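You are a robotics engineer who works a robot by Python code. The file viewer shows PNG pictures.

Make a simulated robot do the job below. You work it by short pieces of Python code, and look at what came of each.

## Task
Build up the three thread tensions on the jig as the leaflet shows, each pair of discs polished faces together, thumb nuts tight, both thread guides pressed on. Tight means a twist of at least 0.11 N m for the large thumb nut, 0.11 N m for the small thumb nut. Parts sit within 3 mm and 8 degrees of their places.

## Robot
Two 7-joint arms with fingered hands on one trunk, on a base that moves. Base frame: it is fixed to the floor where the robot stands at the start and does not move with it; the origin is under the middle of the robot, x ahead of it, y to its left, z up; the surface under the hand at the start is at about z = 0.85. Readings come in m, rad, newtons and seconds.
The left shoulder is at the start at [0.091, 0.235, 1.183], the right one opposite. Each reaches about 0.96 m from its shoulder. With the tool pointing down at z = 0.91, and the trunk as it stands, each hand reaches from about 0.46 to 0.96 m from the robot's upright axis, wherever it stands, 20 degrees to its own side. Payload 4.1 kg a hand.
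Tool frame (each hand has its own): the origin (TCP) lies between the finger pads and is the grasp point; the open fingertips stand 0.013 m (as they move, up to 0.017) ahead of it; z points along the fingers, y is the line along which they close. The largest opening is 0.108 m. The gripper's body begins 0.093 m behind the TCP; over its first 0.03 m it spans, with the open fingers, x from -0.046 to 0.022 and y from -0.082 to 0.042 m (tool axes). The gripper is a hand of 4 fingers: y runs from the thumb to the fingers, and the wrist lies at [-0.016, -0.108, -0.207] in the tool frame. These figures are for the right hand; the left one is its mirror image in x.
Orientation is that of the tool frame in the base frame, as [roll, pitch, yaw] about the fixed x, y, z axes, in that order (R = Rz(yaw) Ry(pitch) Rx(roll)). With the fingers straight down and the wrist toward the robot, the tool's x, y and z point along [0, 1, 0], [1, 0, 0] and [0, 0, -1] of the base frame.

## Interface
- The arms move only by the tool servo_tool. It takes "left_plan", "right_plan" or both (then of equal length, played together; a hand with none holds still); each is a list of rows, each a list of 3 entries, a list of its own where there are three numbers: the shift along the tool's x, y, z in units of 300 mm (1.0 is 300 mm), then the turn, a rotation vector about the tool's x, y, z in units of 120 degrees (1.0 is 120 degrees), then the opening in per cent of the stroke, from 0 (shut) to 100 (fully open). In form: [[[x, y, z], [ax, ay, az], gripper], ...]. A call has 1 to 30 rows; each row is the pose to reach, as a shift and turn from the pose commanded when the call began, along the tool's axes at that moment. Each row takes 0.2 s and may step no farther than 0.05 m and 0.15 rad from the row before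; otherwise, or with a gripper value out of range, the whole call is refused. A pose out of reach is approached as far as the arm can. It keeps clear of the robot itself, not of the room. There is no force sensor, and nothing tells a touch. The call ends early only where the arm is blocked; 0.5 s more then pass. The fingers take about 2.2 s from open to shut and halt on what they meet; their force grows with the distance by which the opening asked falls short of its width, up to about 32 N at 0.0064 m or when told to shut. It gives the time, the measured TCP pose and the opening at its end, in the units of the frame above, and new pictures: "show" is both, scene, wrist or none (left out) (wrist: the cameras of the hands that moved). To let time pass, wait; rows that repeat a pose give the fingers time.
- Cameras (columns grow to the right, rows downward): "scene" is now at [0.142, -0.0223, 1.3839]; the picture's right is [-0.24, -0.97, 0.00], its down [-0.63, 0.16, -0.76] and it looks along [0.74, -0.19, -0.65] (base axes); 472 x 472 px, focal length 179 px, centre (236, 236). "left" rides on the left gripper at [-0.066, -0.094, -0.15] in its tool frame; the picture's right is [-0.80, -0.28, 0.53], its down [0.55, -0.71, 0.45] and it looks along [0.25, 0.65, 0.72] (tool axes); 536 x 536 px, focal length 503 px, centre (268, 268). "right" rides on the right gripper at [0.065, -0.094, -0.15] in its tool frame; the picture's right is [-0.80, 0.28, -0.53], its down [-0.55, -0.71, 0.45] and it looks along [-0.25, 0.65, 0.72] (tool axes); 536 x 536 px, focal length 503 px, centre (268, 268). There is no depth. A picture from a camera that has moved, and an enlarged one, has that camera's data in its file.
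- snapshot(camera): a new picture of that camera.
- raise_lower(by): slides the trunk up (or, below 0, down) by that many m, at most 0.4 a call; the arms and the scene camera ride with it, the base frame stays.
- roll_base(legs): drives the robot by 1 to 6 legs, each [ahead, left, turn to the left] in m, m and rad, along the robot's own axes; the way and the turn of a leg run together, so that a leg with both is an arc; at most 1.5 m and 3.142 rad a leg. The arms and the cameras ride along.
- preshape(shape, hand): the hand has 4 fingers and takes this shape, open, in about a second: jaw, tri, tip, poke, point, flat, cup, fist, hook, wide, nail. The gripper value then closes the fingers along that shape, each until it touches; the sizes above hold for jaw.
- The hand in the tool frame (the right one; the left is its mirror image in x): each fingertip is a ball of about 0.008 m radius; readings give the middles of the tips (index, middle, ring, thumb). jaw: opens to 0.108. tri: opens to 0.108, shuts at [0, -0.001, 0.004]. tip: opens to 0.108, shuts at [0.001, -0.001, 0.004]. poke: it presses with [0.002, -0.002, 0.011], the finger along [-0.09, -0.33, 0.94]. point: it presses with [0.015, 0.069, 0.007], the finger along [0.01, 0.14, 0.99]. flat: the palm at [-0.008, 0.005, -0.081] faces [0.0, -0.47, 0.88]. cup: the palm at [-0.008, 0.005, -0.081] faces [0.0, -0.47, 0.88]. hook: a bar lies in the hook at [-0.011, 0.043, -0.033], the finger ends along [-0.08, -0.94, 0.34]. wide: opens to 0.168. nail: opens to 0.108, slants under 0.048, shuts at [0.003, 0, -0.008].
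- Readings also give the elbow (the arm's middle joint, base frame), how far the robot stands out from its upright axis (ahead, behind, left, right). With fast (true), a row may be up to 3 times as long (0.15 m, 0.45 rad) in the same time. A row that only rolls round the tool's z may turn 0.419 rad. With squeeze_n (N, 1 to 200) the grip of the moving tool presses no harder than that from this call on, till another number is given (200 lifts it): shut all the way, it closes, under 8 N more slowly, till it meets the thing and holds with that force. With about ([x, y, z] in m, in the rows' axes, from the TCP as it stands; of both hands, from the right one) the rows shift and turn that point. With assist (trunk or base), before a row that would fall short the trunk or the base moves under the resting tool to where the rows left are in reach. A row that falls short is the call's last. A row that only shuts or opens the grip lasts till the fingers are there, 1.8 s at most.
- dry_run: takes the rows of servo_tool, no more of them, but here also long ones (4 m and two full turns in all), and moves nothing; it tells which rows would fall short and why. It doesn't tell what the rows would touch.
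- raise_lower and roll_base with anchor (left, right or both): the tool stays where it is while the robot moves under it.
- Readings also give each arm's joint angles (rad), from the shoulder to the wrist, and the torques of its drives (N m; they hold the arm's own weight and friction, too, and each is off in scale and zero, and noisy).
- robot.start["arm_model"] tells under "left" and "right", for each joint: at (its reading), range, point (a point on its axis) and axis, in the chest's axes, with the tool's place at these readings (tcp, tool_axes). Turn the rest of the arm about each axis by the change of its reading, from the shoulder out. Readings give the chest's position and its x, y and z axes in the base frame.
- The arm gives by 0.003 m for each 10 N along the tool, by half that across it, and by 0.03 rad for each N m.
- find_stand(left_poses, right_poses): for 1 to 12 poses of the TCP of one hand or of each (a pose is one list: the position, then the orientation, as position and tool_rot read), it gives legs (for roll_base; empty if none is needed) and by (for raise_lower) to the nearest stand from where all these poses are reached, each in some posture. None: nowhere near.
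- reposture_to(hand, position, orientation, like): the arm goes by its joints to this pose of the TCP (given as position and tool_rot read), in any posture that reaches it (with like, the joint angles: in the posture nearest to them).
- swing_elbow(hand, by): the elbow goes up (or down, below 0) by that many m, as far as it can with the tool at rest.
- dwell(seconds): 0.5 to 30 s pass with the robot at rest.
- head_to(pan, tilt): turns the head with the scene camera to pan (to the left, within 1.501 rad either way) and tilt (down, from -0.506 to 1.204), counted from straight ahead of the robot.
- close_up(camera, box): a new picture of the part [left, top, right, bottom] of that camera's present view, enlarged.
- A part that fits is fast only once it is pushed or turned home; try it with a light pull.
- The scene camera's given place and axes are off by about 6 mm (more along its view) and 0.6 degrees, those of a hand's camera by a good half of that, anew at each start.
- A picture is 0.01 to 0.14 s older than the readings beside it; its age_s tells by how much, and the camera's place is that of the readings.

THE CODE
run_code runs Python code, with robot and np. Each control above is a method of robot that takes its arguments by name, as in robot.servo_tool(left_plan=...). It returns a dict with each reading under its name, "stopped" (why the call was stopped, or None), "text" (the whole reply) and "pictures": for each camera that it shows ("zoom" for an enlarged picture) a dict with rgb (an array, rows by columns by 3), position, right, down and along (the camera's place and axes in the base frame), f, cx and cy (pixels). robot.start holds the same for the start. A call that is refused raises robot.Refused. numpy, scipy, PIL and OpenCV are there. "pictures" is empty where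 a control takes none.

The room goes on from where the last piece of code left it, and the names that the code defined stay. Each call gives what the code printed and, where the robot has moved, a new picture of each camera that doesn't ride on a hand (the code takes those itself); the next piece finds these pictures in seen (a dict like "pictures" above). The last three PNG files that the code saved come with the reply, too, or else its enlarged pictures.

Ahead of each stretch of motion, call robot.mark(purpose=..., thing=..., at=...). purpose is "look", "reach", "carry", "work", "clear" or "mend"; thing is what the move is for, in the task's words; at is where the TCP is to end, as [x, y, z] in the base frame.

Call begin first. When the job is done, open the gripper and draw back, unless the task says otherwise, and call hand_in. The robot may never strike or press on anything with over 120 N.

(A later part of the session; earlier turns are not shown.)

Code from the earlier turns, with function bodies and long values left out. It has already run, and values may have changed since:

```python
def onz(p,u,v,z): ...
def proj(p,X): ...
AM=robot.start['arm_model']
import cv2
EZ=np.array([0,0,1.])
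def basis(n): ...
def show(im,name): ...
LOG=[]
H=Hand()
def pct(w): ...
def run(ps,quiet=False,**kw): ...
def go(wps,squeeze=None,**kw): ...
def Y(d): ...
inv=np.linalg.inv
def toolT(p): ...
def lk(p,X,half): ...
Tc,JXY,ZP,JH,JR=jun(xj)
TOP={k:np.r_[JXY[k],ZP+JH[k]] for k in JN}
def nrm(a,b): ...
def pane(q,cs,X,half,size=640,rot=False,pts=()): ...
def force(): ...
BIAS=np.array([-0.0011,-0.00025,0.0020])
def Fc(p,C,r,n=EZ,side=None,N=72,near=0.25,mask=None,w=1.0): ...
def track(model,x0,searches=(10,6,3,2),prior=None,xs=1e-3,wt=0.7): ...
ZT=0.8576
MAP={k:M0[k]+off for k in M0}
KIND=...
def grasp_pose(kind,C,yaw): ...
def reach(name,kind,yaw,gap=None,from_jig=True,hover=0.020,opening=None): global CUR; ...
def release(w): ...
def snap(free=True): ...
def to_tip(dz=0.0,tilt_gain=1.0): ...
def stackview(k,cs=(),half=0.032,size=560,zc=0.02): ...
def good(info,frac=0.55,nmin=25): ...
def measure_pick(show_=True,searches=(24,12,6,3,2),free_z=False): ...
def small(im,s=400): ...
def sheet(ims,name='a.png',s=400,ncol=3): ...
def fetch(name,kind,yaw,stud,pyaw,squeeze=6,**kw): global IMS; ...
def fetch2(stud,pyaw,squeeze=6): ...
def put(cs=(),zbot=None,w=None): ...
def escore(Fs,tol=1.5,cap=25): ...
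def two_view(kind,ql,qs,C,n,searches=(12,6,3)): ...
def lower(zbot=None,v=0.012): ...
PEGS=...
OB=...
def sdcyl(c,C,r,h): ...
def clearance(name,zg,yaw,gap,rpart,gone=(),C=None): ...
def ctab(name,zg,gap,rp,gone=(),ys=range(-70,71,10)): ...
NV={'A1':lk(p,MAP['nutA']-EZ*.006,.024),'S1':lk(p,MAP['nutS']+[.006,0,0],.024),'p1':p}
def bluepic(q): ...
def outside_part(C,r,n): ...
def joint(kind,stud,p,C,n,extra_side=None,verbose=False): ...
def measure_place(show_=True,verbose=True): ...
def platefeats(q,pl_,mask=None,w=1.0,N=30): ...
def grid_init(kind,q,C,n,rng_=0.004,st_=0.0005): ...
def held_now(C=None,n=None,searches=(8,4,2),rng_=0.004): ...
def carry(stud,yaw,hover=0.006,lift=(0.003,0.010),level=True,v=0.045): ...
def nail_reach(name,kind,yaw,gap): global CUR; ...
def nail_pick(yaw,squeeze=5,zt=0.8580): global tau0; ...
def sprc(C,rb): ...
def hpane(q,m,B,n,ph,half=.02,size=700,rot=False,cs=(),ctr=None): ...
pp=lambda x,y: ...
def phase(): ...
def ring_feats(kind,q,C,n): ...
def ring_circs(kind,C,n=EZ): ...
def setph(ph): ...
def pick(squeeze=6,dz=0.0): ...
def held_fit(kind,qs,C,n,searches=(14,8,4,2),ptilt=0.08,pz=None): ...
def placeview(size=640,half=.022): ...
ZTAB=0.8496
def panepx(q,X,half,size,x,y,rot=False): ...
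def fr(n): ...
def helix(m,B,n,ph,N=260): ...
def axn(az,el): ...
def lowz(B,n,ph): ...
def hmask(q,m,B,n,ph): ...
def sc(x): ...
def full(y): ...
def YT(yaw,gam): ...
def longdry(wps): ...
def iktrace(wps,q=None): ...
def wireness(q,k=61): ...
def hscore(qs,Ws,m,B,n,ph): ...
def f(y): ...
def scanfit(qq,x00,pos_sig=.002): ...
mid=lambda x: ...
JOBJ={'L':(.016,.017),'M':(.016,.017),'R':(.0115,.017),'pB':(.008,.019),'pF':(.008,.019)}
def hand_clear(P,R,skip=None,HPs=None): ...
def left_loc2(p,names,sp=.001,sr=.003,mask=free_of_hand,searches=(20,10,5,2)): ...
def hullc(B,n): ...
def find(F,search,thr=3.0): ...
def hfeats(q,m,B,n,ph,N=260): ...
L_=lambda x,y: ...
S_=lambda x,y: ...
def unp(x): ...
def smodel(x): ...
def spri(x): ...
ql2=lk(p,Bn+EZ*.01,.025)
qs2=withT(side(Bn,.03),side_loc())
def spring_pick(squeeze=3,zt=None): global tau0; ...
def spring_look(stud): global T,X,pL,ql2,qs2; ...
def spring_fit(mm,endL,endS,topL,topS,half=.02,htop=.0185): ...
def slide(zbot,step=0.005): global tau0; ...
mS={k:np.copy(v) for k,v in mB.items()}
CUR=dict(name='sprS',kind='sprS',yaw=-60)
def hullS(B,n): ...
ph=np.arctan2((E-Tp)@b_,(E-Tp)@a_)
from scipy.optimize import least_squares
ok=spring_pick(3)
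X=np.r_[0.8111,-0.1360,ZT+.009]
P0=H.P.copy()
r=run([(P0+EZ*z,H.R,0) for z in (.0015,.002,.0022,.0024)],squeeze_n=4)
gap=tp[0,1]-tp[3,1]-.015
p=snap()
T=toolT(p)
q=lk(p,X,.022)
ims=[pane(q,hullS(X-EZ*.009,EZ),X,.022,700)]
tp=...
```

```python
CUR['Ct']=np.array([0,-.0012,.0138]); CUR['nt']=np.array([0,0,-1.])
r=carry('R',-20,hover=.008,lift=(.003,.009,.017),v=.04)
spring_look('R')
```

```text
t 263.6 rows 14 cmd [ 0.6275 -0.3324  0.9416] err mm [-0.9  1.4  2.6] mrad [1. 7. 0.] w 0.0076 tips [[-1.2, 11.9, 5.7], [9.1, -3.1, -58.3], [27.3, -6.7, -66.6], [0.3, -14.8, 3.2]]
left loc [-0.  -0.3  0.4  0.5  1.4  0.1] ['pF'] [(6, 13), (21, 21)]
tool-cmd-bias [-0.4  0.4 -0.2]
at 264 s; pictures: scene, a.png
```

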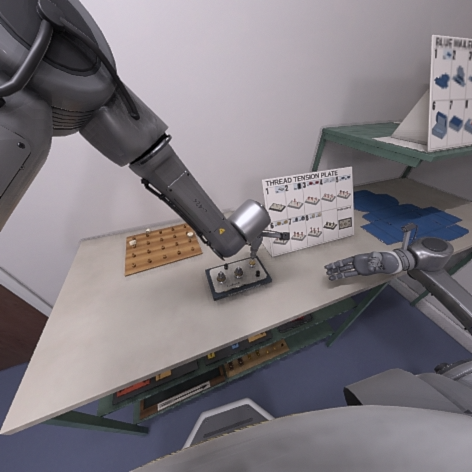

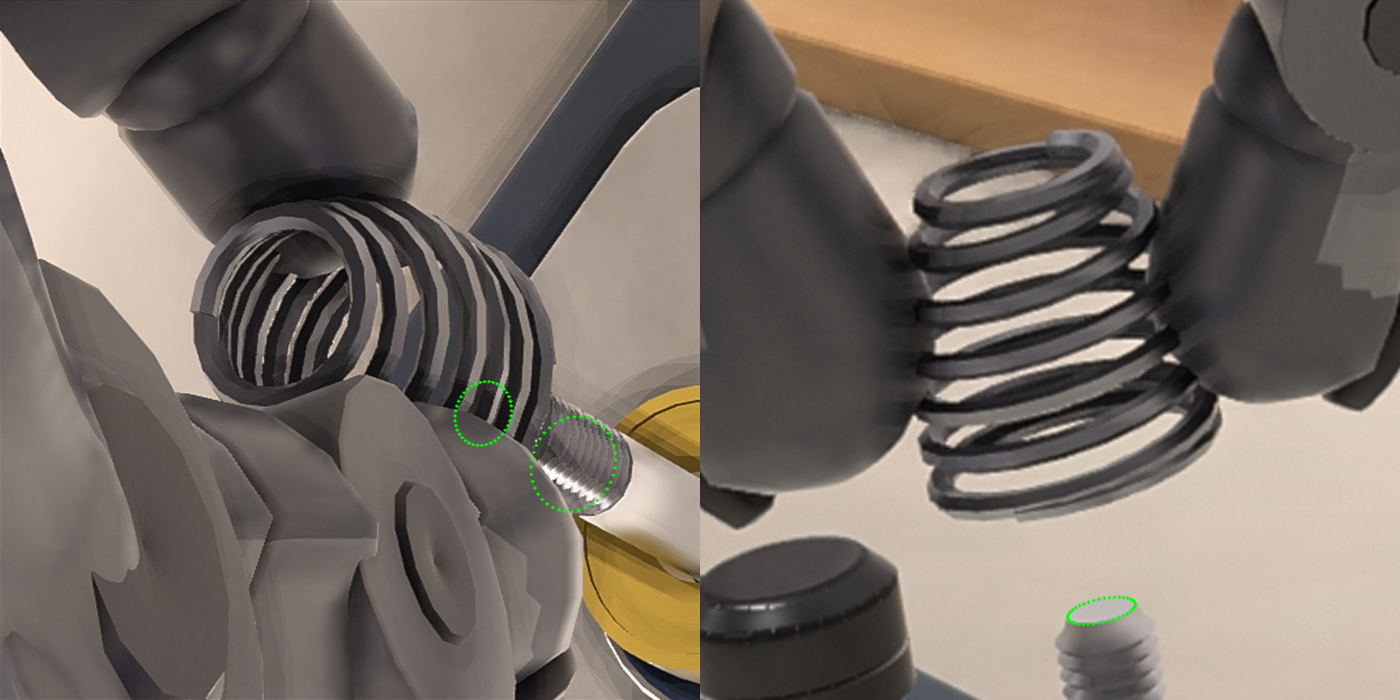

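```python
spring_fit(mS,(202,311),(1050,136),(285,306),(1020,170),htop=.018)
```

```text
clicked top-stud [-1.5 -0.5 26.2] 0.79 B-top [-1.78 -0.05  7.56] tilt [ 0.6 -0.2] [(7, 28), (34, 64), (17, 54), (45, 78)]
at 264 s; pictures: a.png
```

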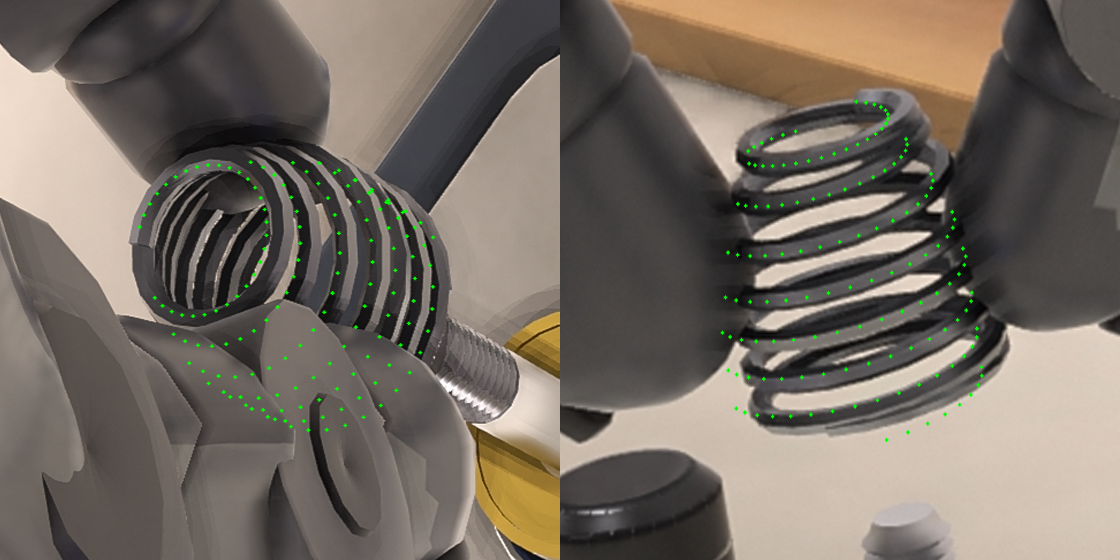

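```python
def circ_res(q,uv,Cc,r,n):
    a,b=basis(n); t=np.linspace(0,2*np.pi,240); U=proj(q,Cc+r*(np.outer(np.cos(t),a)+np.outer(np.sin(t),b)))
    s=((Cc-q['position'])@q['along'])/q['f']
    return [np.min(np.linalg.norm(U-u,axis=1))*s for u in uv]
Lp=lambda pts:[panepx(ql2,X,.02,700,*u) for u in pts]; Sp=lambda pts:[panepx(qs2,X,.02,700,u[0]-700,u[1],True) for u in pts]
topL=Lp([(195,335),(200,270),(240,222),(290,203),(345,225),(372,280),(365,345),(240,398)]); botL=Lp([(530,285),(550,335),(553,385),(545,425)])
topS=Sp([(915,200),(935,172),(1000,148),(1118,160),(1090,190),(980,213)]); botS=Sp([(927,495),(960,517),(1020,520),(1120,500),(1190,465),(1222,420)])
def f(x):
    n=nrm(*x[3:5]); B=x[:3]
    return np.r_[circ_res(ql2,topL,B+n*.0178,.0054,n),circ_res(ql2,botL,B+n*.0003,.0085,n),circ_res(qs2,topS,B+n*.0178,.0054,n),circ_res(qs2,botS,B+n*.0003,.0085,n)]*1000
o=least_squares(f,np.r_[CUR['B'],0,0],x_scale=[1e-3]*3+[.05]*2,diff_step=None); x=o.x; n=nrm(*x[3:5])
print(((x[:3]-TOP['R'])*1000).round(2),np.degrees(x[3:5]).round(1),((x[:3]+n*.018-TOP['R'])*1000).round(2),o.fun.round(2))
cs=[(x[:3]+n*.0178,.0054,n),(x[:3]+n*.0003,.0085,n),(x[:3]+n*.009,.0085,n),(TOP['R'],JR[0])]
show(np.hstack([pane(ql2,cs,X,.02,700),pane(qs2,cs,X,.02,700,rot=True)]),'a.png')
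```

```text
[-0.52 -0.39  8.75] [-4.1 -1. ] [-1.79 -0.7  26.7 ] [0.04 0.11 0.34 0.3  0.09 0.35 0.87 0.49 0.06 0.02 0.18 0.35 0.22 0.12
 0.1  0.98 0.82 0.24 0.05 0.87 0.77 0.48 0.31 0.22]
at 264 s; pictures: a.png
```

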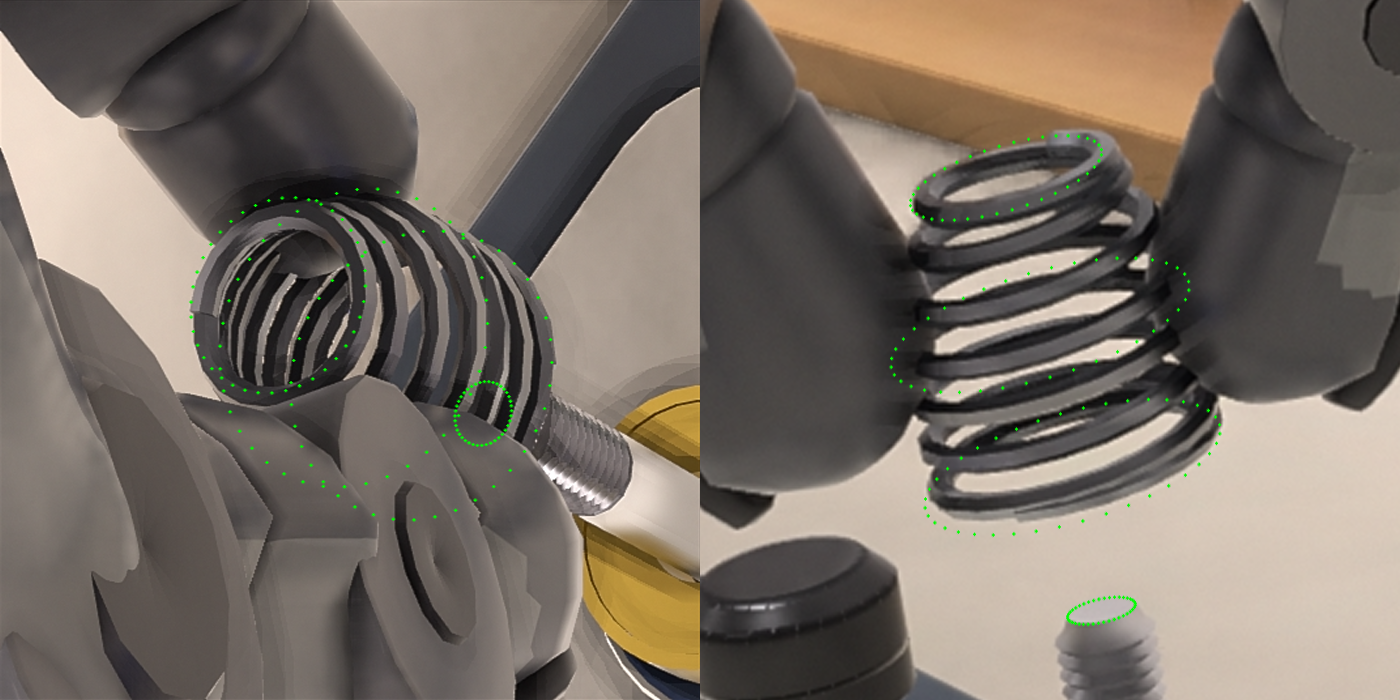

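```python
n=nrm(*np.radians([-3.2,-0.6])); B=TOP['R']+np.array([-.0005,-.0004,.0088])
CUR.update(T=T,C=B,B=B,n=n,Ct=(inv(T)@np.r_[B,1])[:3],nt=T[:3,:3].T@n)
r=slide(0.0172)
p=snap(); X=np.r_[JXY['R'],ZP+.028]; q=lk(p,X,.025)
show(np.hstack([pane(q,[],X,.025,560),stackview('R',[],zc=.028)]),'a.png')
```

```text
t 265.5 rows 8 cmd [ 0.6287 -0.3319  0.9053] err mm [-0.  -0.1  2.1] mrad [-2. -0. -1.] w 0.0055 tips [[-1.1, 12.6, 5.8], [9.1, -3.7, -58.5], [27.6, -6.6, -67.4], [0.3, -14.8, 3.2]]
F [ 1.8 -1.2 -0.9]
at 266 s; pictures: scene, a.png
```

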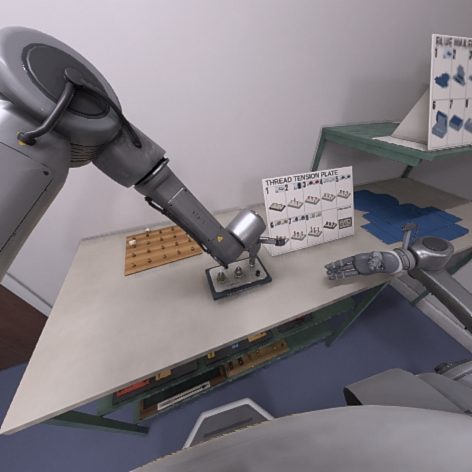

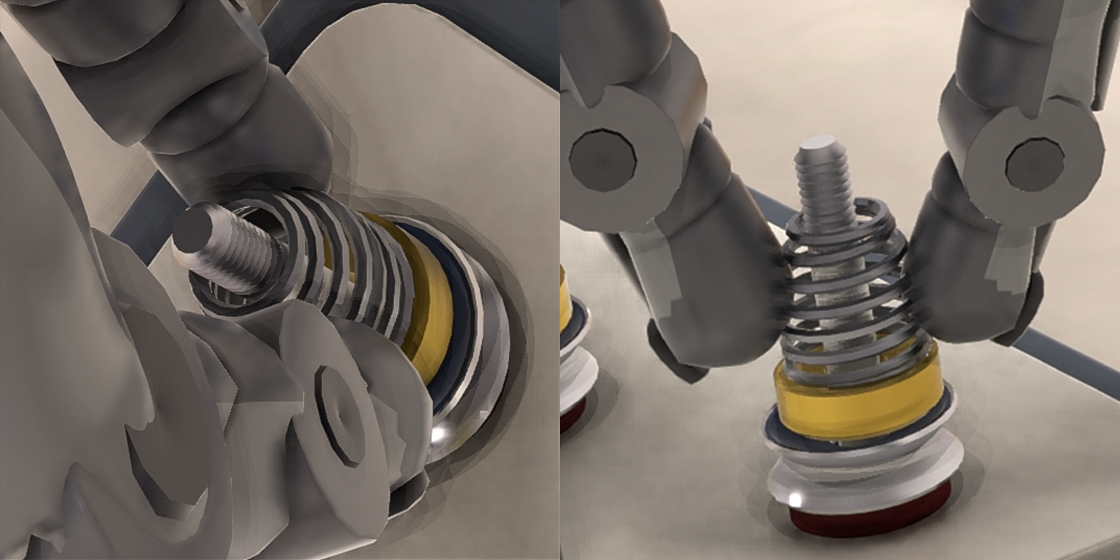

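```python
r=release(0.030)
show(np.hstack([stackview(k,[],zc=.026) for k in 'LMR']),'a.png')
print(r['text'])
```

```text
t 267.2 rows 1 cmd [ 0.6287 -0.3319  0.9053] err mm [-1.6  0.9  0.7] mrad [-2. -0. -1.] w 0.0281 tips [[0.0, 23.2, 5.1], [9.0, -5.1, -51.7], [26.5, -7.7, -59.9], [1.7, -23.8, 3.1]]
time_s: 267.2
left_position: [0.6271, -0.331, 0.906]
left_tool_rot: [-3.094, 0.031, 1.221]
left_grip_width: 0.0281
left_shape: tip
left_fingertips: [[0.0, 0.0232, 0.0051], [0.009, -0.0051, -0.0517], [0.0265, -0.0077, -0.0599], [0.0017, -0.0238, 0.0031]]
left_joint angles: [2.124, 0.225, -2.136, 1.922, 0.925, -0.695, 2.225]
left_joint torques: [20.18, 7.59, 3.98, -3.13, -0.61, -0.23, 0.35]
left_elbow: [0.5105, -0.0282, 1.3605]
right_position: [0.4641, -0.5598, 0.9845]
right_tool_rot: [-1.326, -0.687, 0.078]
right_grip_width: 0.1081
right_shape: jaw
right_fingertips: [[0.0088, 0.0605, 0.0038], [-0.0092, 0.062, 0.0038], [-0.0272, 0.0625, 0.0005], [-0.006, -0.0613, 0.0014]]
right_joint angles: [-0.267, 1.007, 0.276, 1.614, -0.841, 1.571, -2.3]
right_joint torques: [3.92, 17.7, 7.67, 4.24, 1.46, -0.06, -0.1]
right_elbow: [0.1056, -0.719, 0.9714]
left joints allow a turn about the tool's z of: [2.967, -0.524]
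trunk travel left (down, up): [-0.675, 0.265]
robot x, y, heading: [0.0925, -0.152, 0.004]
stands out: [0.594, 0.289, 0.308, 0.709]
chest position: [0.0936, -0.1552, 1.1668]
chest axes: [[1.0, 0.0003, -0.0029], [-0.0002, 1.0, 0.0028], [0.0029, -0.0028, 1.0]]
head pan, tilt: [-0.246, 0.703]
at 267 s; pictures: scene, a.png
```

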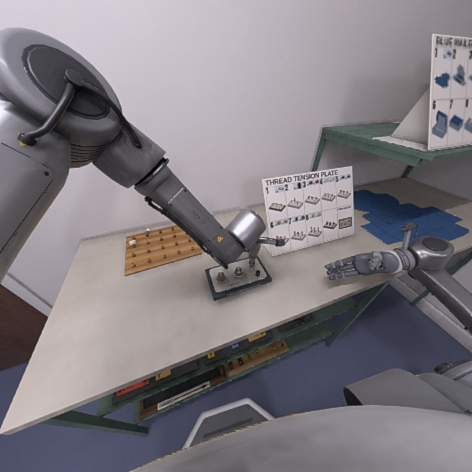

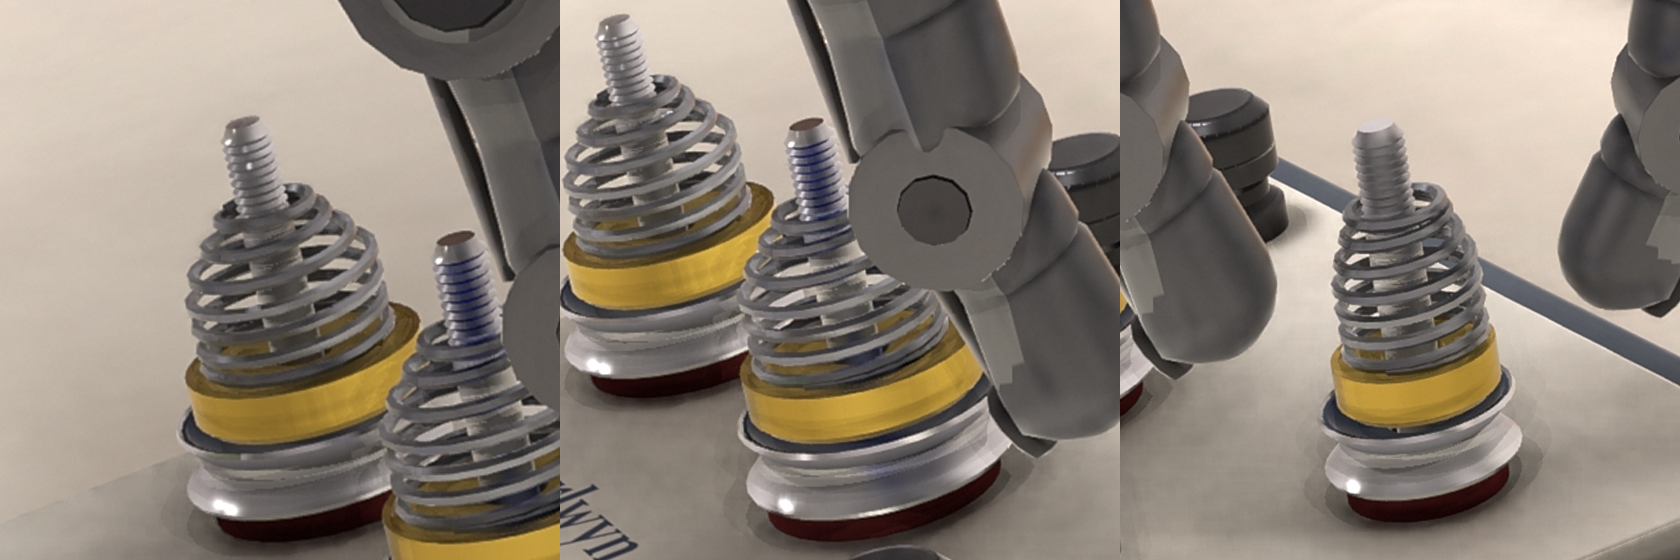

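```python
print({k:(type(v), v['rgb'].shape if isinstance(v,dict) else None) for k,v in NV.items()})
print({k:MAP[k] for k in ('nutA','nutB','nutS')})
ims=[]
for k,nm in (('A1','nutA'),('B1','nutB'),('S1','nutS')):
    ims.append(pane(NV[k],[],MAP[nm]-EZ*.005,.024,560)); print(k,NV[k]['position'],NV[k]['along'],NV[k]['f'])
show(np.hstack(ims),'a.png')
import os; print(os.getcwd(), sorted(os.listdir('.'))[:80])
```

```text
{'A1': (<class 'dict'>, (536, 536, 3)), 'S1': (<class 'dict'>, (536, 536, 3)), 'p1': (<class 'dict'>, (536, 536, 3)), 'B1': (<class 'dict'>, (536, 536, 3)), 'sS': (<class 'dict'>, (536, 536, 3)), 'sprSside': (<class 'dict'>, (536, 536, 3)), 'sprBside': (<class 'dict'>, (536, 536, 3)), 'sprAside': (<class 'dict'>, (536, 536, 3))}
{'nutA': array([0.87354156, 0.11423285, 0.87571794]), 'nutB': array([ 0.87131794, -0.12423351,  0.87267201]), 'nutS': array([0.93727683, 0.06454717, 0.8660576 ])}
A1 [0.80243543 0.15630333 1.04433789] [ 0.57933733 -0.38755449 -0.71705633] 2039.3
B1 [ 0.73569295 -0.17398191  1.0352044 ] [ 0.59866936  0.35576682 -0.7176524 ] 2679.3
S1 [0.80243543 0.15630333 1.04433789] [ 0.57933733 -0.38755449 -0.71705633] 2733.6
/workdir/runs/start0 ['.link', '.mark', '.new', '.shown', 'a.png', 'b.png', 'c.png', 'now.json', 'pics', 'printed.txt']
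at 267 s; pictures: a.png
```

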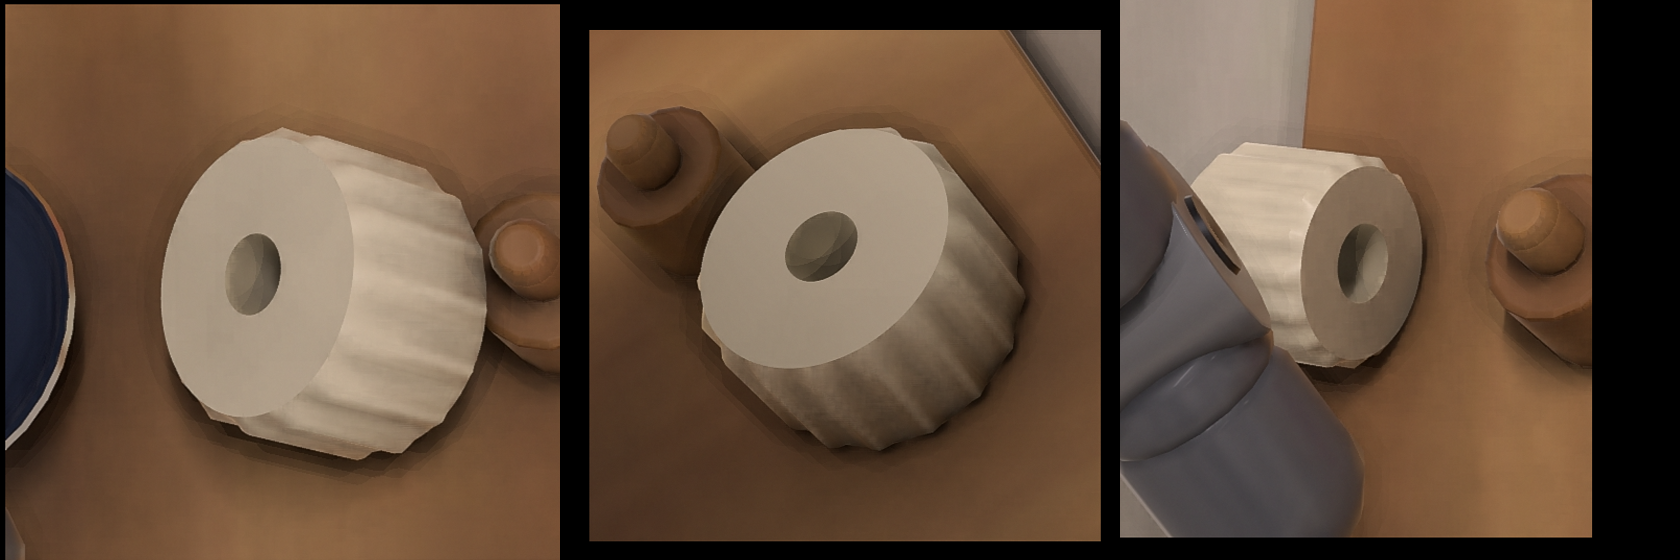

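```python
ims=[]
for k,nm in (('A1','nutA'),('B1','nutB'),('S1','nutS')):
    im=pane(NV[k],[],MAP[nm],.007,560).astype(float); lo,hi=np.percentile(im,[1,99]); ims.append(np.clip((im-lo)/(hi-lo)*255,0,255).astype(np.uint8))
show(np.hstack(ims),'a.png')
print(sorted(os.listdir('pics'))[:20],len(os.listdir('pics')))
r=robot.close_up(camera='scene',box=[275,205,345,250]); show(cv2.resize(r['pictures']['zoom']['rgb'],None,fx=2,fy=2,interpolation=cv2.INTER_CUBIC),'b.png')
```

```text
['000_left.json', '000_left.png', '000_right.json', '000_right.png', '000_scene.json', '000_scene.png', '001_scene.json', '001_scene.png', '002_zoom.json', '002_zoom.png', '003_zoom.json', '003_zoom.png', '004_zoom.json', '004_zoom.png', '005_right.json', '005_right.png', '006_left.json', '006_left.png', '007_zoom.json', '007_zoom.png'] 1210
at 267 s; pictures: a.png, b.png
```

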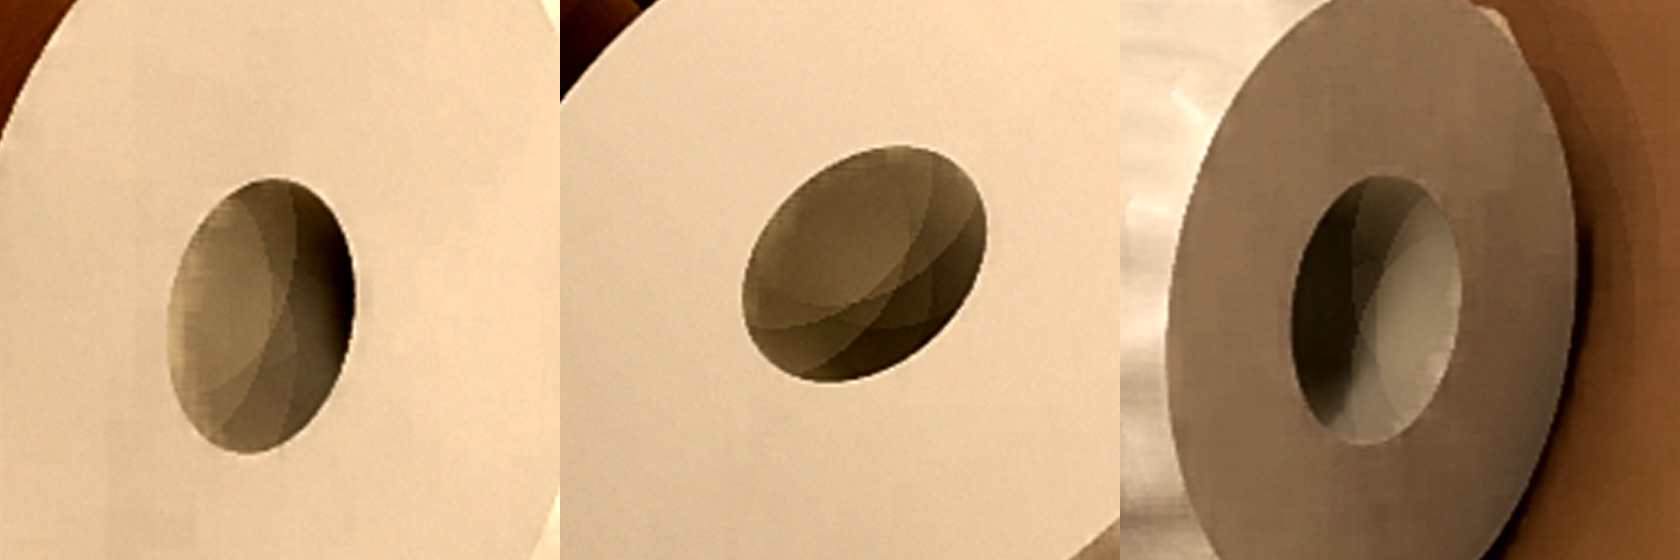

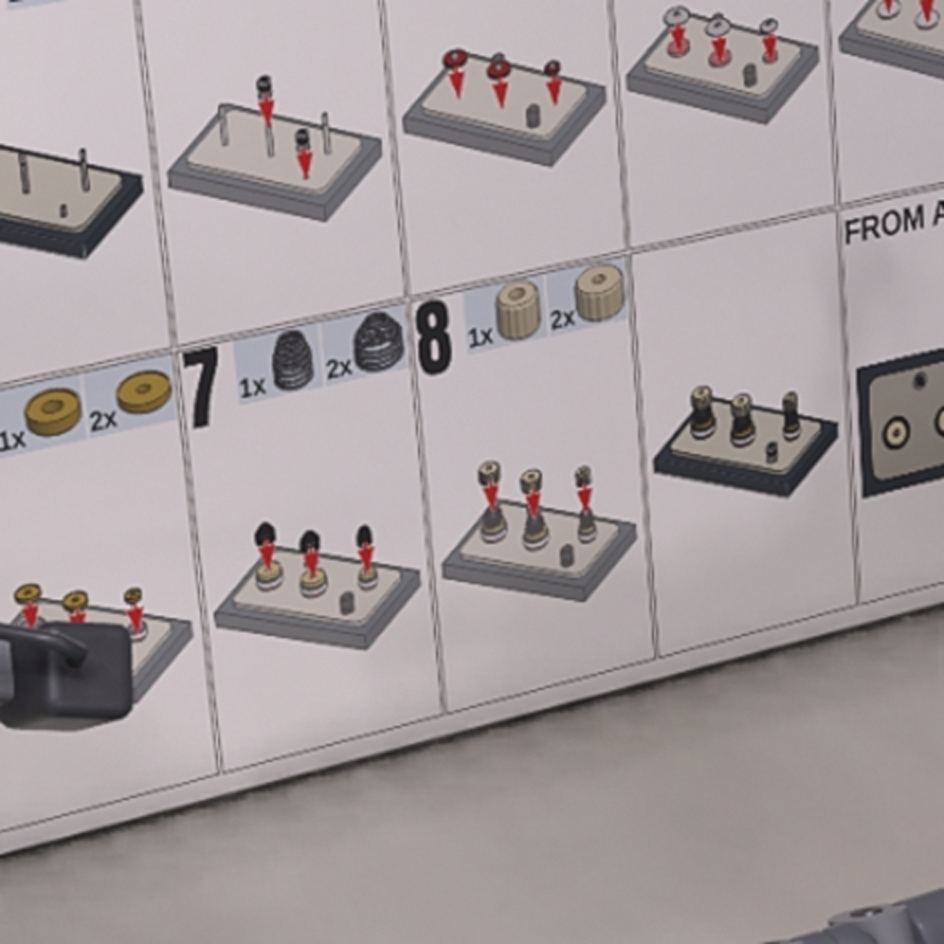

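```python
def facefit(q,C,n,r,rh=.0034,searches=(14,8,4,2),fixn=False,d0=None):
    a,b=basis(n)
    nn=lambda x:(n+a*x[3]+b*x[4])/np.linalg.norm(n+a*x[3]+b*x[4])
    d=(C-q['position']); d/=np.linalg.norm(d)
    x,info=track(lambda x:[Fc(q,x[:3],x[5],n=nn(x),N=90),Fc(q,x[:3],x[6],n=nn(x),N=48)],np.r_[C,0,0,r,rh],searches,prior=lambda y:np.r_[(y[:3]-C)@d/.0002,y[3:5]/(1e-4 if fixn else .5)],xs=np.r_[[1e-3]*3,.05,.05,1e-3,1e-3])
    return x[:3],nn(x),x[5],x[6],info
FB=facefit(NV['B1'],MAP['nutB'],EZ,.0118); print(FB)
FA=facefit(NV['A1'],MAP['nutA'],nrm(.3,0),.0118,searches=(24,14,8,4,2)); print(FA)
FS=facefit(NV['S1'],MAP['nutS'],np.array([-1.,0,0]),.0087,searches=(24,14,8,4,2)); print(FS)
ims=[]
for k,nm,F in (('A1','nutA',FA),('B1','nutB',FB),('S1','nutS',FS)):
    c,n,r,rh,_=F; ims.append(pane(NV[k],[(c,r,n),(c,rh,n),(c-n*.015,r,n)],c-n*.007,.02,560))
show(np.hstack(ims),'a.png')
```

```text
(array([ 0.87149732, -0.12491866,  0.87261203]), array([-0.0026951 ,  0.00198199,  0.9999944 ]), np.float64(0.011554481368158995), np.float64(0.0033697843959204963), [(88, 90), (48, 48)])
(array([0.87397799, 0.11516163, 0.87567018]), array([0.44017863, 0.08260127, 0.89410279]), np.float64(0.011679808308594063), np.float64(0.003406058454651678), [(83, 87), (48, 48)])
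(array([0.93778606, 0.06534779, 0.86603086]), array([-0.98719827,  0.15949346,  0.00119155]), np.float64(0.008226436238723213), np.float64(0.0033999060323060487), [(86, 89), (47, 47)])
at 267 s; pictures: a.png
```

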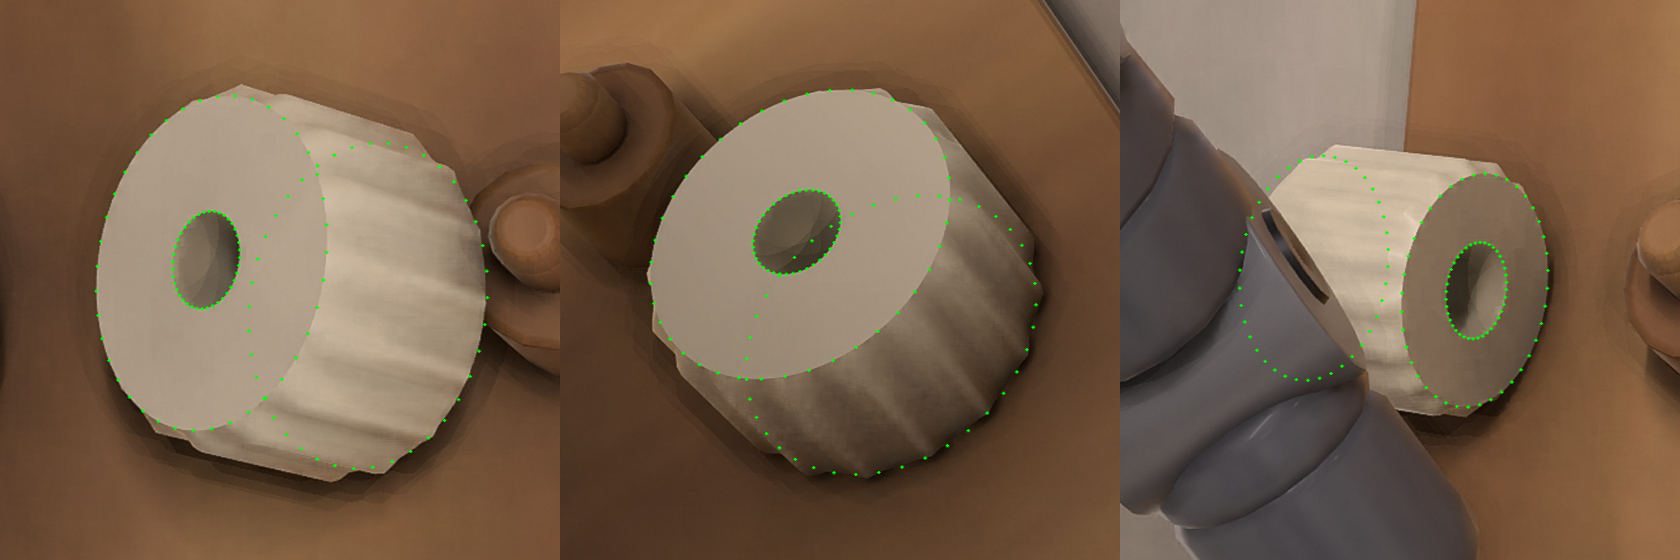

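```python
print(np.round(AM['left']['range'],2).tolist())
ps_=seen['scene'] if 'seen' in globals() and 'scene' in seen else robot.snapshot(camera='scene')['pictures']['scene']
bl=onz(ps_,272,256,ZTAB); br=onz(ps_,354,234,ZTAB); print('leaflet foot',bl,br)
for u,b in (((263,180),bl),((351,167),br)):
    print([onz(ps_,*u,z).round(3).tolist() for z in (1.0,1.03,1.06)])
PB=np.r_[MAP['nutB'][:2],.90]
for k in 'LMR':
    P=np.r_[JXY[k],.935]
    print(k); 
    iktrace([(np.r_[H.P[:2],.96],H.R),(PB+EZ*.05,Y(-60)),(P+EZ*.03,Y(0)),(P,Y(30)),(P,Y(0)),(P,Y(-50)),(P,Y(-100)),(P,Y(-150)),(P,Y(-200)),(P,Y(-240))])
P=np.r_[JXY['L'],.935]
print(longdry([(np.r_[H.P[:2],.96],H.R),(P,Y(0)),(P,Y(40)),(P,Y(-60)),(P,Y(-160)),(P,Y(-240))]))
```

```text
[[-1.15, 2.97], [-0.4, 2.57], [-2.57, 2.57], [0.03, 2.51], [-2.86, 2.86], [-2.01, 2.01], [-3.0, 3.0]]
leaflet foot [ 0.67982969 -0.43834064  0.8496    ] [ 0.71610526 -0.85980055  0.8496    ]
[[1.063, -0.529, 1.0], [0.998, -0.501, 1.03], [0.933, -0.473, 1.06]]
[[1.11, -1.102, 1.0], [1.041, -1.029, 1.03], [0.972, -0.956, 1.06]]
L
   [ 2.23  0.26 -2.12  1.93  1.08 -0.64  2.13] 0.1 elbow [ 0.49 -0.03  1.4 ] wrist [ 0.54 -0.28  1.17]
   [ 1.89  0.48 -2.54  1.1   0.44  0.55  1.74] 0.1 elbow [0.55 0.1  1.3 ] wrist [ 0.83 -0.02  1.16]
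   [ 2.39  0.35 -2.27  2.29  0.97 -0.79  2.63] 0.0 elbow [ 0.45 -0.01  1.46] wrist [ 0.48 -0.2   1.17]
   [ 2.4   0.16 -2.19  2.15  1.49 -0.92  2.82] 0.0 elbow [ 0.44 -0.08  1.43] wrist [ 0.49 -0.25  1.14]
   [ 2.33  0.3  -2.3   2.27  0.89 -0.81  2.71] 0.2 elbow [ 0.47 -0.02  1.44] wrist [ 0.48 -0.2   1.14]
   [ 2.13  0.57 -2.36  2.16  0.15 -0.41  2.24] 0.0 elbow [0.51 0.1  1.4 ] wrist [ 0.53 -0.12  1.14]
   [ 1.92  0.66 -2.17  1.82 -0.19  0.36  1.71] 0.0 elbow [0.53 0.15 1.33] wrist [ 0.62 -0.11  1.14]
   [ 1.84  0.49 -2.06  1.43 -0.31  1.08  1.14] 0.0 elbow [0.55 0.1  1.29] wrist [ 0.69 -0.17  1.14]
   [ 1.87  0.26 -2.04  1.18 -0.55  1.56  0.54] 0.0 elbow [0.55 0.01 1.28] wrist [ 0.68 -0.26  1.14]
   [ 1.96  0.17 -2.02  1.2  -0.83  1.66  0.05] 0.0 elbow [ 0.53 -0.03  1.3 ] wrist [ 0.63 -0.31  1.14]
M
   [ 2.23  0.26 -2.12  1.93  1.08 -0.64  2.13] 0.1 elbow [ 0.49 -0.03  1.4 ] wrist [ 0.54 -0.28  1.17]
   [ 1.89  0.48 -2.54  1.1   0.44  0.55  1.74] 0.1 elbow [0.55 0.1  1.3 ] wrist [ 0.83 -0.02  1.16]
   [ 2.48  0.17 -2.25  2.13  1.15 -0.67  2.6 ] 0.0 elbow [ 0.42 -0.08  1.46] wrist [ 0.49 -0.26  1.17]
   [ 2.47  0.   -2.16  1.97  1.7  -0.86  2.69] 0.0 elbow [ 0.41 -0.13  1.42] wrist [ 0.49 -0.31  1.14]
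   [ 2.43  0.12 -2.29  2.12  1.06 -0.67  2.69] 0.0 elbow [ 0.43 -0.09  1.44] wrist [ 0.49 -0.26  1.14]
   [ 2.18  0.41 -2.32  2.05  0.24 -0.36  2.3 ] 0.0 elbow [0.5  0.04 1.4 ] wrist [ 0.54 -0.18  1.14]
   [ 1.93  0.52 -2.14  1.7  -0.13  0.36  1.75] 0.0 elbow [0.54 0.1  1.33] wrist [ 0.63 -0.17  1.14]
   [ 1.84  0.34 -2.04  1.27 -0.25  1.12  1.16] 0.0 elbow [0.55 0.04 1.28] wrist [ 0.7  -0.23  1.14]
   [ 1.87  0.09 -2.06  0.94 -0.47  1.64  0.52] 0.0 elbow [ 0.54 -0.05  1.26] wrist [ 0.69 -0.33  1.14]
   [ 1.97 -0.01 -2.06  0.95 -0.74  1.73 -0.02] 0.0 elbow [ 0.51 -0.09  1.28] wrist [ 0.63 -0.38  1.14]
R
   [ 2.23  0.26 -2.12  1.93  1.08 -0.64  2.13] 0.1 elbow [ 0.49 -0.03  1.4 ] wrist [ 0.54 -0.28  1.17]
   [ 1.89  0.48 -2.54  1.1   0.44  0.55  1.74] 0.1 elbow [0.55 0.1  1.3 ] wrist [ 0.83 -0.02  1.16]
   [ 2.6  -0.05 -2.34  1.91  1.43 -0.43  2.46] 0.1 elbow [ 0.37 -0.16  1.44] wrist [ 0.52 -0.32  1.17]
   [ 2.51 -0.17 -2.21  1.68  1.99 -0.81  2.44] 0.0 elbow [ 0.38 -0.19  1.39] wrist [ 0.52 -0.37  1.14]
   [ 2.58 -0.12 -2.39  1.89  1.32 -0.38  2.6 ] 0.0 elbow [ 0.37 -0.17  1.42] wrist [ 0.52 -0.32  1.14]
   [ 2.21  0.26 -2.32  1.84  0.31 -0.24  2.34] 0.0 elbow [ 0.5  -0.02  1.39] wrist [ 0.57 -0.24  1.14]
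   [ 1.93  0.36 -2.13  1.48 -0.05  0.46  1.76] 0.0 elbow [0.55 0.04 1.31] wrist [ 0.66 -0.23  1.14]
   [ 1.83  0.14 -2.08  0.94 -0.16  1.27  1.14] 0.0 elbow [ 0.55 -0.03  1.25] wrist [ 0.73 -0.29  1.14]
   [ 1.78 -0.21 -2.26  0.31 -0.3   1.94  0.37] 0.0 elbow [ 0.5  -0.13  1.18] wrist [ 0.72 -0.38  1.14]
   [ 1.96 -0.3  -2.52  0.43 -0.34  1.9  -0.29] 0.0 elbow [ 0.47 -0.17  1.22] wrist [ 0.67 -0.43  1.14]
left hand would fall short: row 14, 15 (row 14: the arm would meet the robot's body; short by 0.001 m and 1.239 rad; another posture of the arm reaches the last pose; with assist the robot looks for a place from which the rows are in reach)
at 267 s; pictures: scene
```

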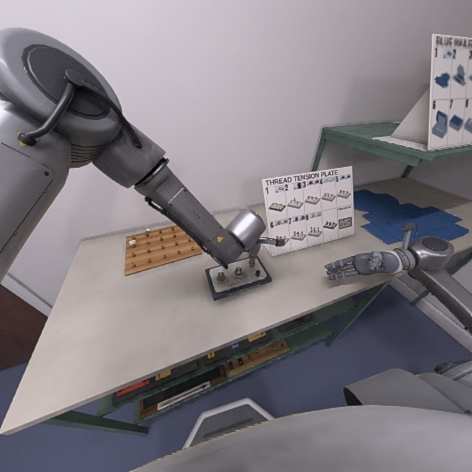

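```python
KIND['nutL']=dict(r=.0125,grip=-.0056,bot=-.015,wide=-.0075,shaft=.009,rings=[(0,.01163,None,1),(0,.0034,None,1),(-.0147,.0119,'near',.4)],thing='large thumb nut')
KIND['nutS']=dict(r=.009,grip=-.0056,bot=-.015,wide=-.0075,shaft=.009,rings=[(0,.00823,None,1),(0,.0034,None,1),(-.0147,.0085,'near',.4)],thing='small thumb nut')
MAP['nutB']=np.r_[FB[0][:2],ZT+.015]
gone=[k for k in OB if k not in('nutA','nutS')]
ctab('nutB',.0095,.036,.0125,gone,range(-100,-19,10))
JOBJ.update(L=(.016,.036),M=(.016,.036),R=(.0115,.036))
g=KIND['nutL']; yaw=-60; Pd=grasp_pose('nutL',MAP['nutB'],yaw); w=pct(.036)
CUR=dict(name='nutB',kind='nutL',yaw=yaw)
robot.mark(purpose='reach',thing=g['thing'],at=Pd.round(4).tolist())
P=Pd-BIAS+EZ*.022
r=go([(np.r_[H.P[:2],0.965],H.R,H.g),(np.r_[P[:2],0.95],Y(yaw),w),(P,Y(yaw),w)],v=0.045,blend=0.025)
print(measure_pick())
```

```text
nutB [ 0.8715 -0.1249  0.8726] -100:4 -90:7 -80:10 -70:13 -60:13 -50:8 -40:4 -30:-0 -20:-3
t 270.2 rows 12 cmd [ 0.8727 -0.1252  0.8916] err mm [-0.3  0.7  1.6] mrad [ 1.  6. -1.] w 0.0358 tips [[0.6, 26.1, 4.5], [9.4, -4.0, -51.2], [26.5, -7.7, -59.9], [1.5, -25.8, 3.2]]
nutB moved [-0.62 -0.53 -0.22] [(14, 23), (4, 8), (5, 14)] gap 36.9
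False
at 270 s; pictures: scene, a.png
```

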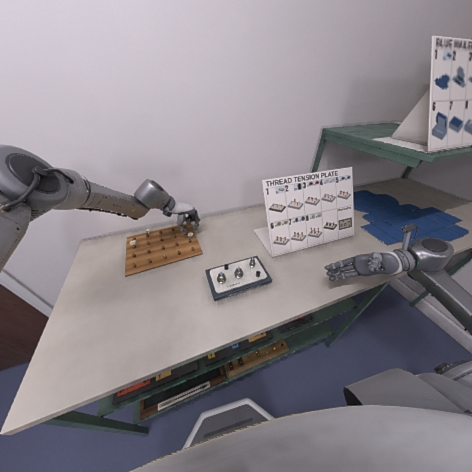

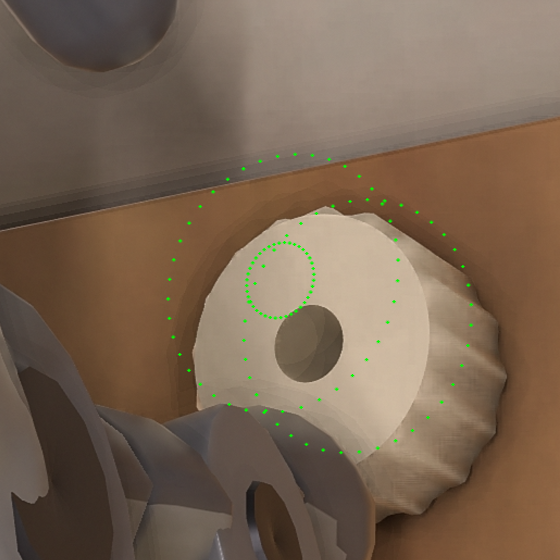

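```python
q=CUR['q']; C0=MAP['nutB'].copy()
C1=onz(q,*panepx(q,CUR['C'],.025,560,309,343),ZT+.015); print(C1,(C1-C0)*1000)
F=facefit(q,C1,EZ,.01163); print(F)
MAP['nutB']=np.r_[F[0][:2],ZT+.015]
print(measure_pick(searches=(6,3,2)))
p=CUR['p']; show(np.hstack([CUR['img'],cv2.resize(p['rgb'],(560,560))]),'a.png')
for Pg in PEGS[5],PEGS[8]: print(proj(p,np.r_[Pg[:2],ZT+.0165]))
```

```text
[ 0.86710216 -0.11985956  0.8726    ] [-4.39515197  5.0591044   0.        ]
(array([ 0.86713522, -0.11982693,  0.87261052]), array([4.22069264e-04, 4.10135011e-03, 9.99991500e-01]), np.float64(0.011525934603828357), np.float64(0.00335750357063036), [(59, 70), (48, 48)])
nutB moved [ 0.65 -0.27 -1.16] [(51, 55), (72, 72), (10, 23)] gap 36.9
True
[252.9760204  424.60471143]
[387.00282882 406.08006082]
at 270 s; pictures: a.png
```

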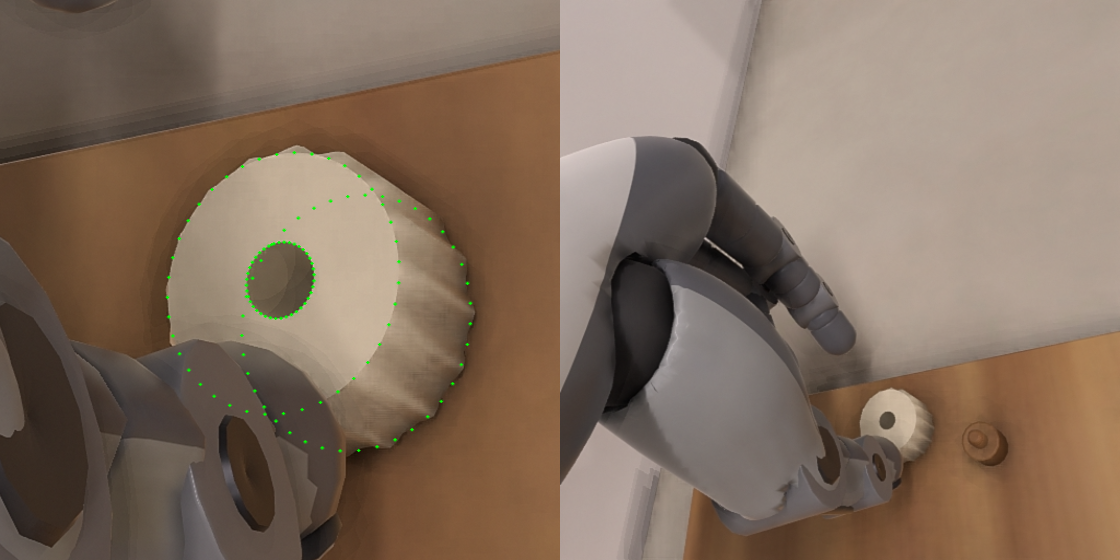

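```python
KIND['nutL']['rings']=[(0,.01156,None,1),(0,.00337,None,1),(-.0147,.0119,'near',.3)]
CUR['C']=MAP['nutB'].copy()
robot.mark(purpose='reach',thing='large thumb nut',at=grasp_pose('nutL',CUR['C'],-60).round(4).tolist())
tau0=np.array(H.last['left_joint torques'])
ok=pick(squeeze=8); print(ok,force()); show(CUR['img'],'a.png')
```

```text
t 271.4 rows 4 cmd [ 0.8682 -0.1204  0.8696] err mm [-0.1  0.7  3. ] mrad [ 1.  6. -1.] w 0.036 tips [[0.6, 26.1, 4.5], [9.4, -4.0, -51.2], [26.5, -7.7, -59.9], [1.5, -25.8, 3.2]]
t 272.9 rows 1 cmd [ 0.8682 -0.1204  0.8696] err mm [-0.1  0.9  2.8] mrad [ 1.  6. -1.] w 0.0226 tips [[-0.9, 17.5, 3.9], [8.6, -4.5, -57.3], [27.0, -7.7, -66.3], [0.2, -17.2, 2.8]]
held in tool [ 0.3  0.4 -2. ] tilt [0.7 0.2] [(48, 51), (72, 72), (7, 20)]
True [ 0.8 -0.  -1.3]
at 273 s; pictures: scene, a.png
```

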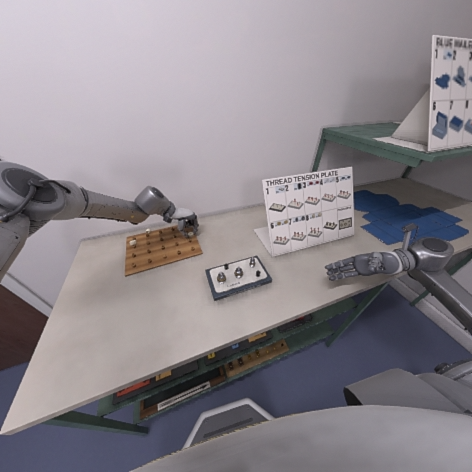

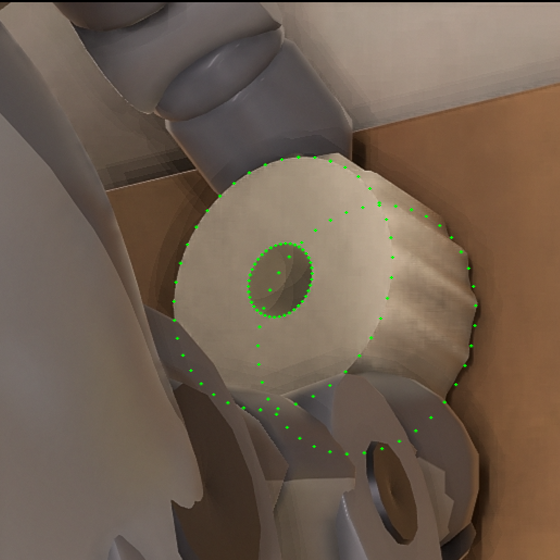

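```python
r=carry('L',0,hover=.006,lift=(.003,.010),level=False)
measure_place()
print([l for l in r['text'].split('\n') if 'allow' in l or 'angles' in l])
```

```text
t 276.4 rows 15 cmd [ 0.5887 -0.2123  0.9388] err mm [-1.5  1.   1.7] mrad [ 3.  4. -2.] w 0.0216 tips [[-0.9, 17.9, 3.9], [8.6, -2.2, -62.1], [26.8, -4.0, -71.6], [0.2, -17.2, 2.8]]
scan t,u 0.5 0.0 [(24, 24), (9, 10), (22, 23), (1, 3), (12, 15), (1, 4), (0, 7), (2, 2), (0, 7), (15, 16)]
tool-cmd-bias [0.3 0.  0. ] slip [-0.2  0.  -0.3] B-top [ 0.2  -0.29  6.35] tilt [0.6 0.4] [(52, 58), (72, 72), (6, 15), (70, 72), (69, 72), (0, 22), (21, 24), (10, 10), (22, 23), (1, 3), (11, 14), (5, 5), (0, 1), (3, 3), (0, 6), (15, 16)]
['left_joint angles: [2.215, 0.401, -2.168, 2.293, 0.939, -0.977, 2.569]', 'right_joint angles: [-0.267, 1.005, 0.272, 1.609, -0.845, 1.573, -2.306]', "left joints allow a turn about the tool's z of: [6.283, -1.222]"]
at 276 s; pictures: scene, a.png
```

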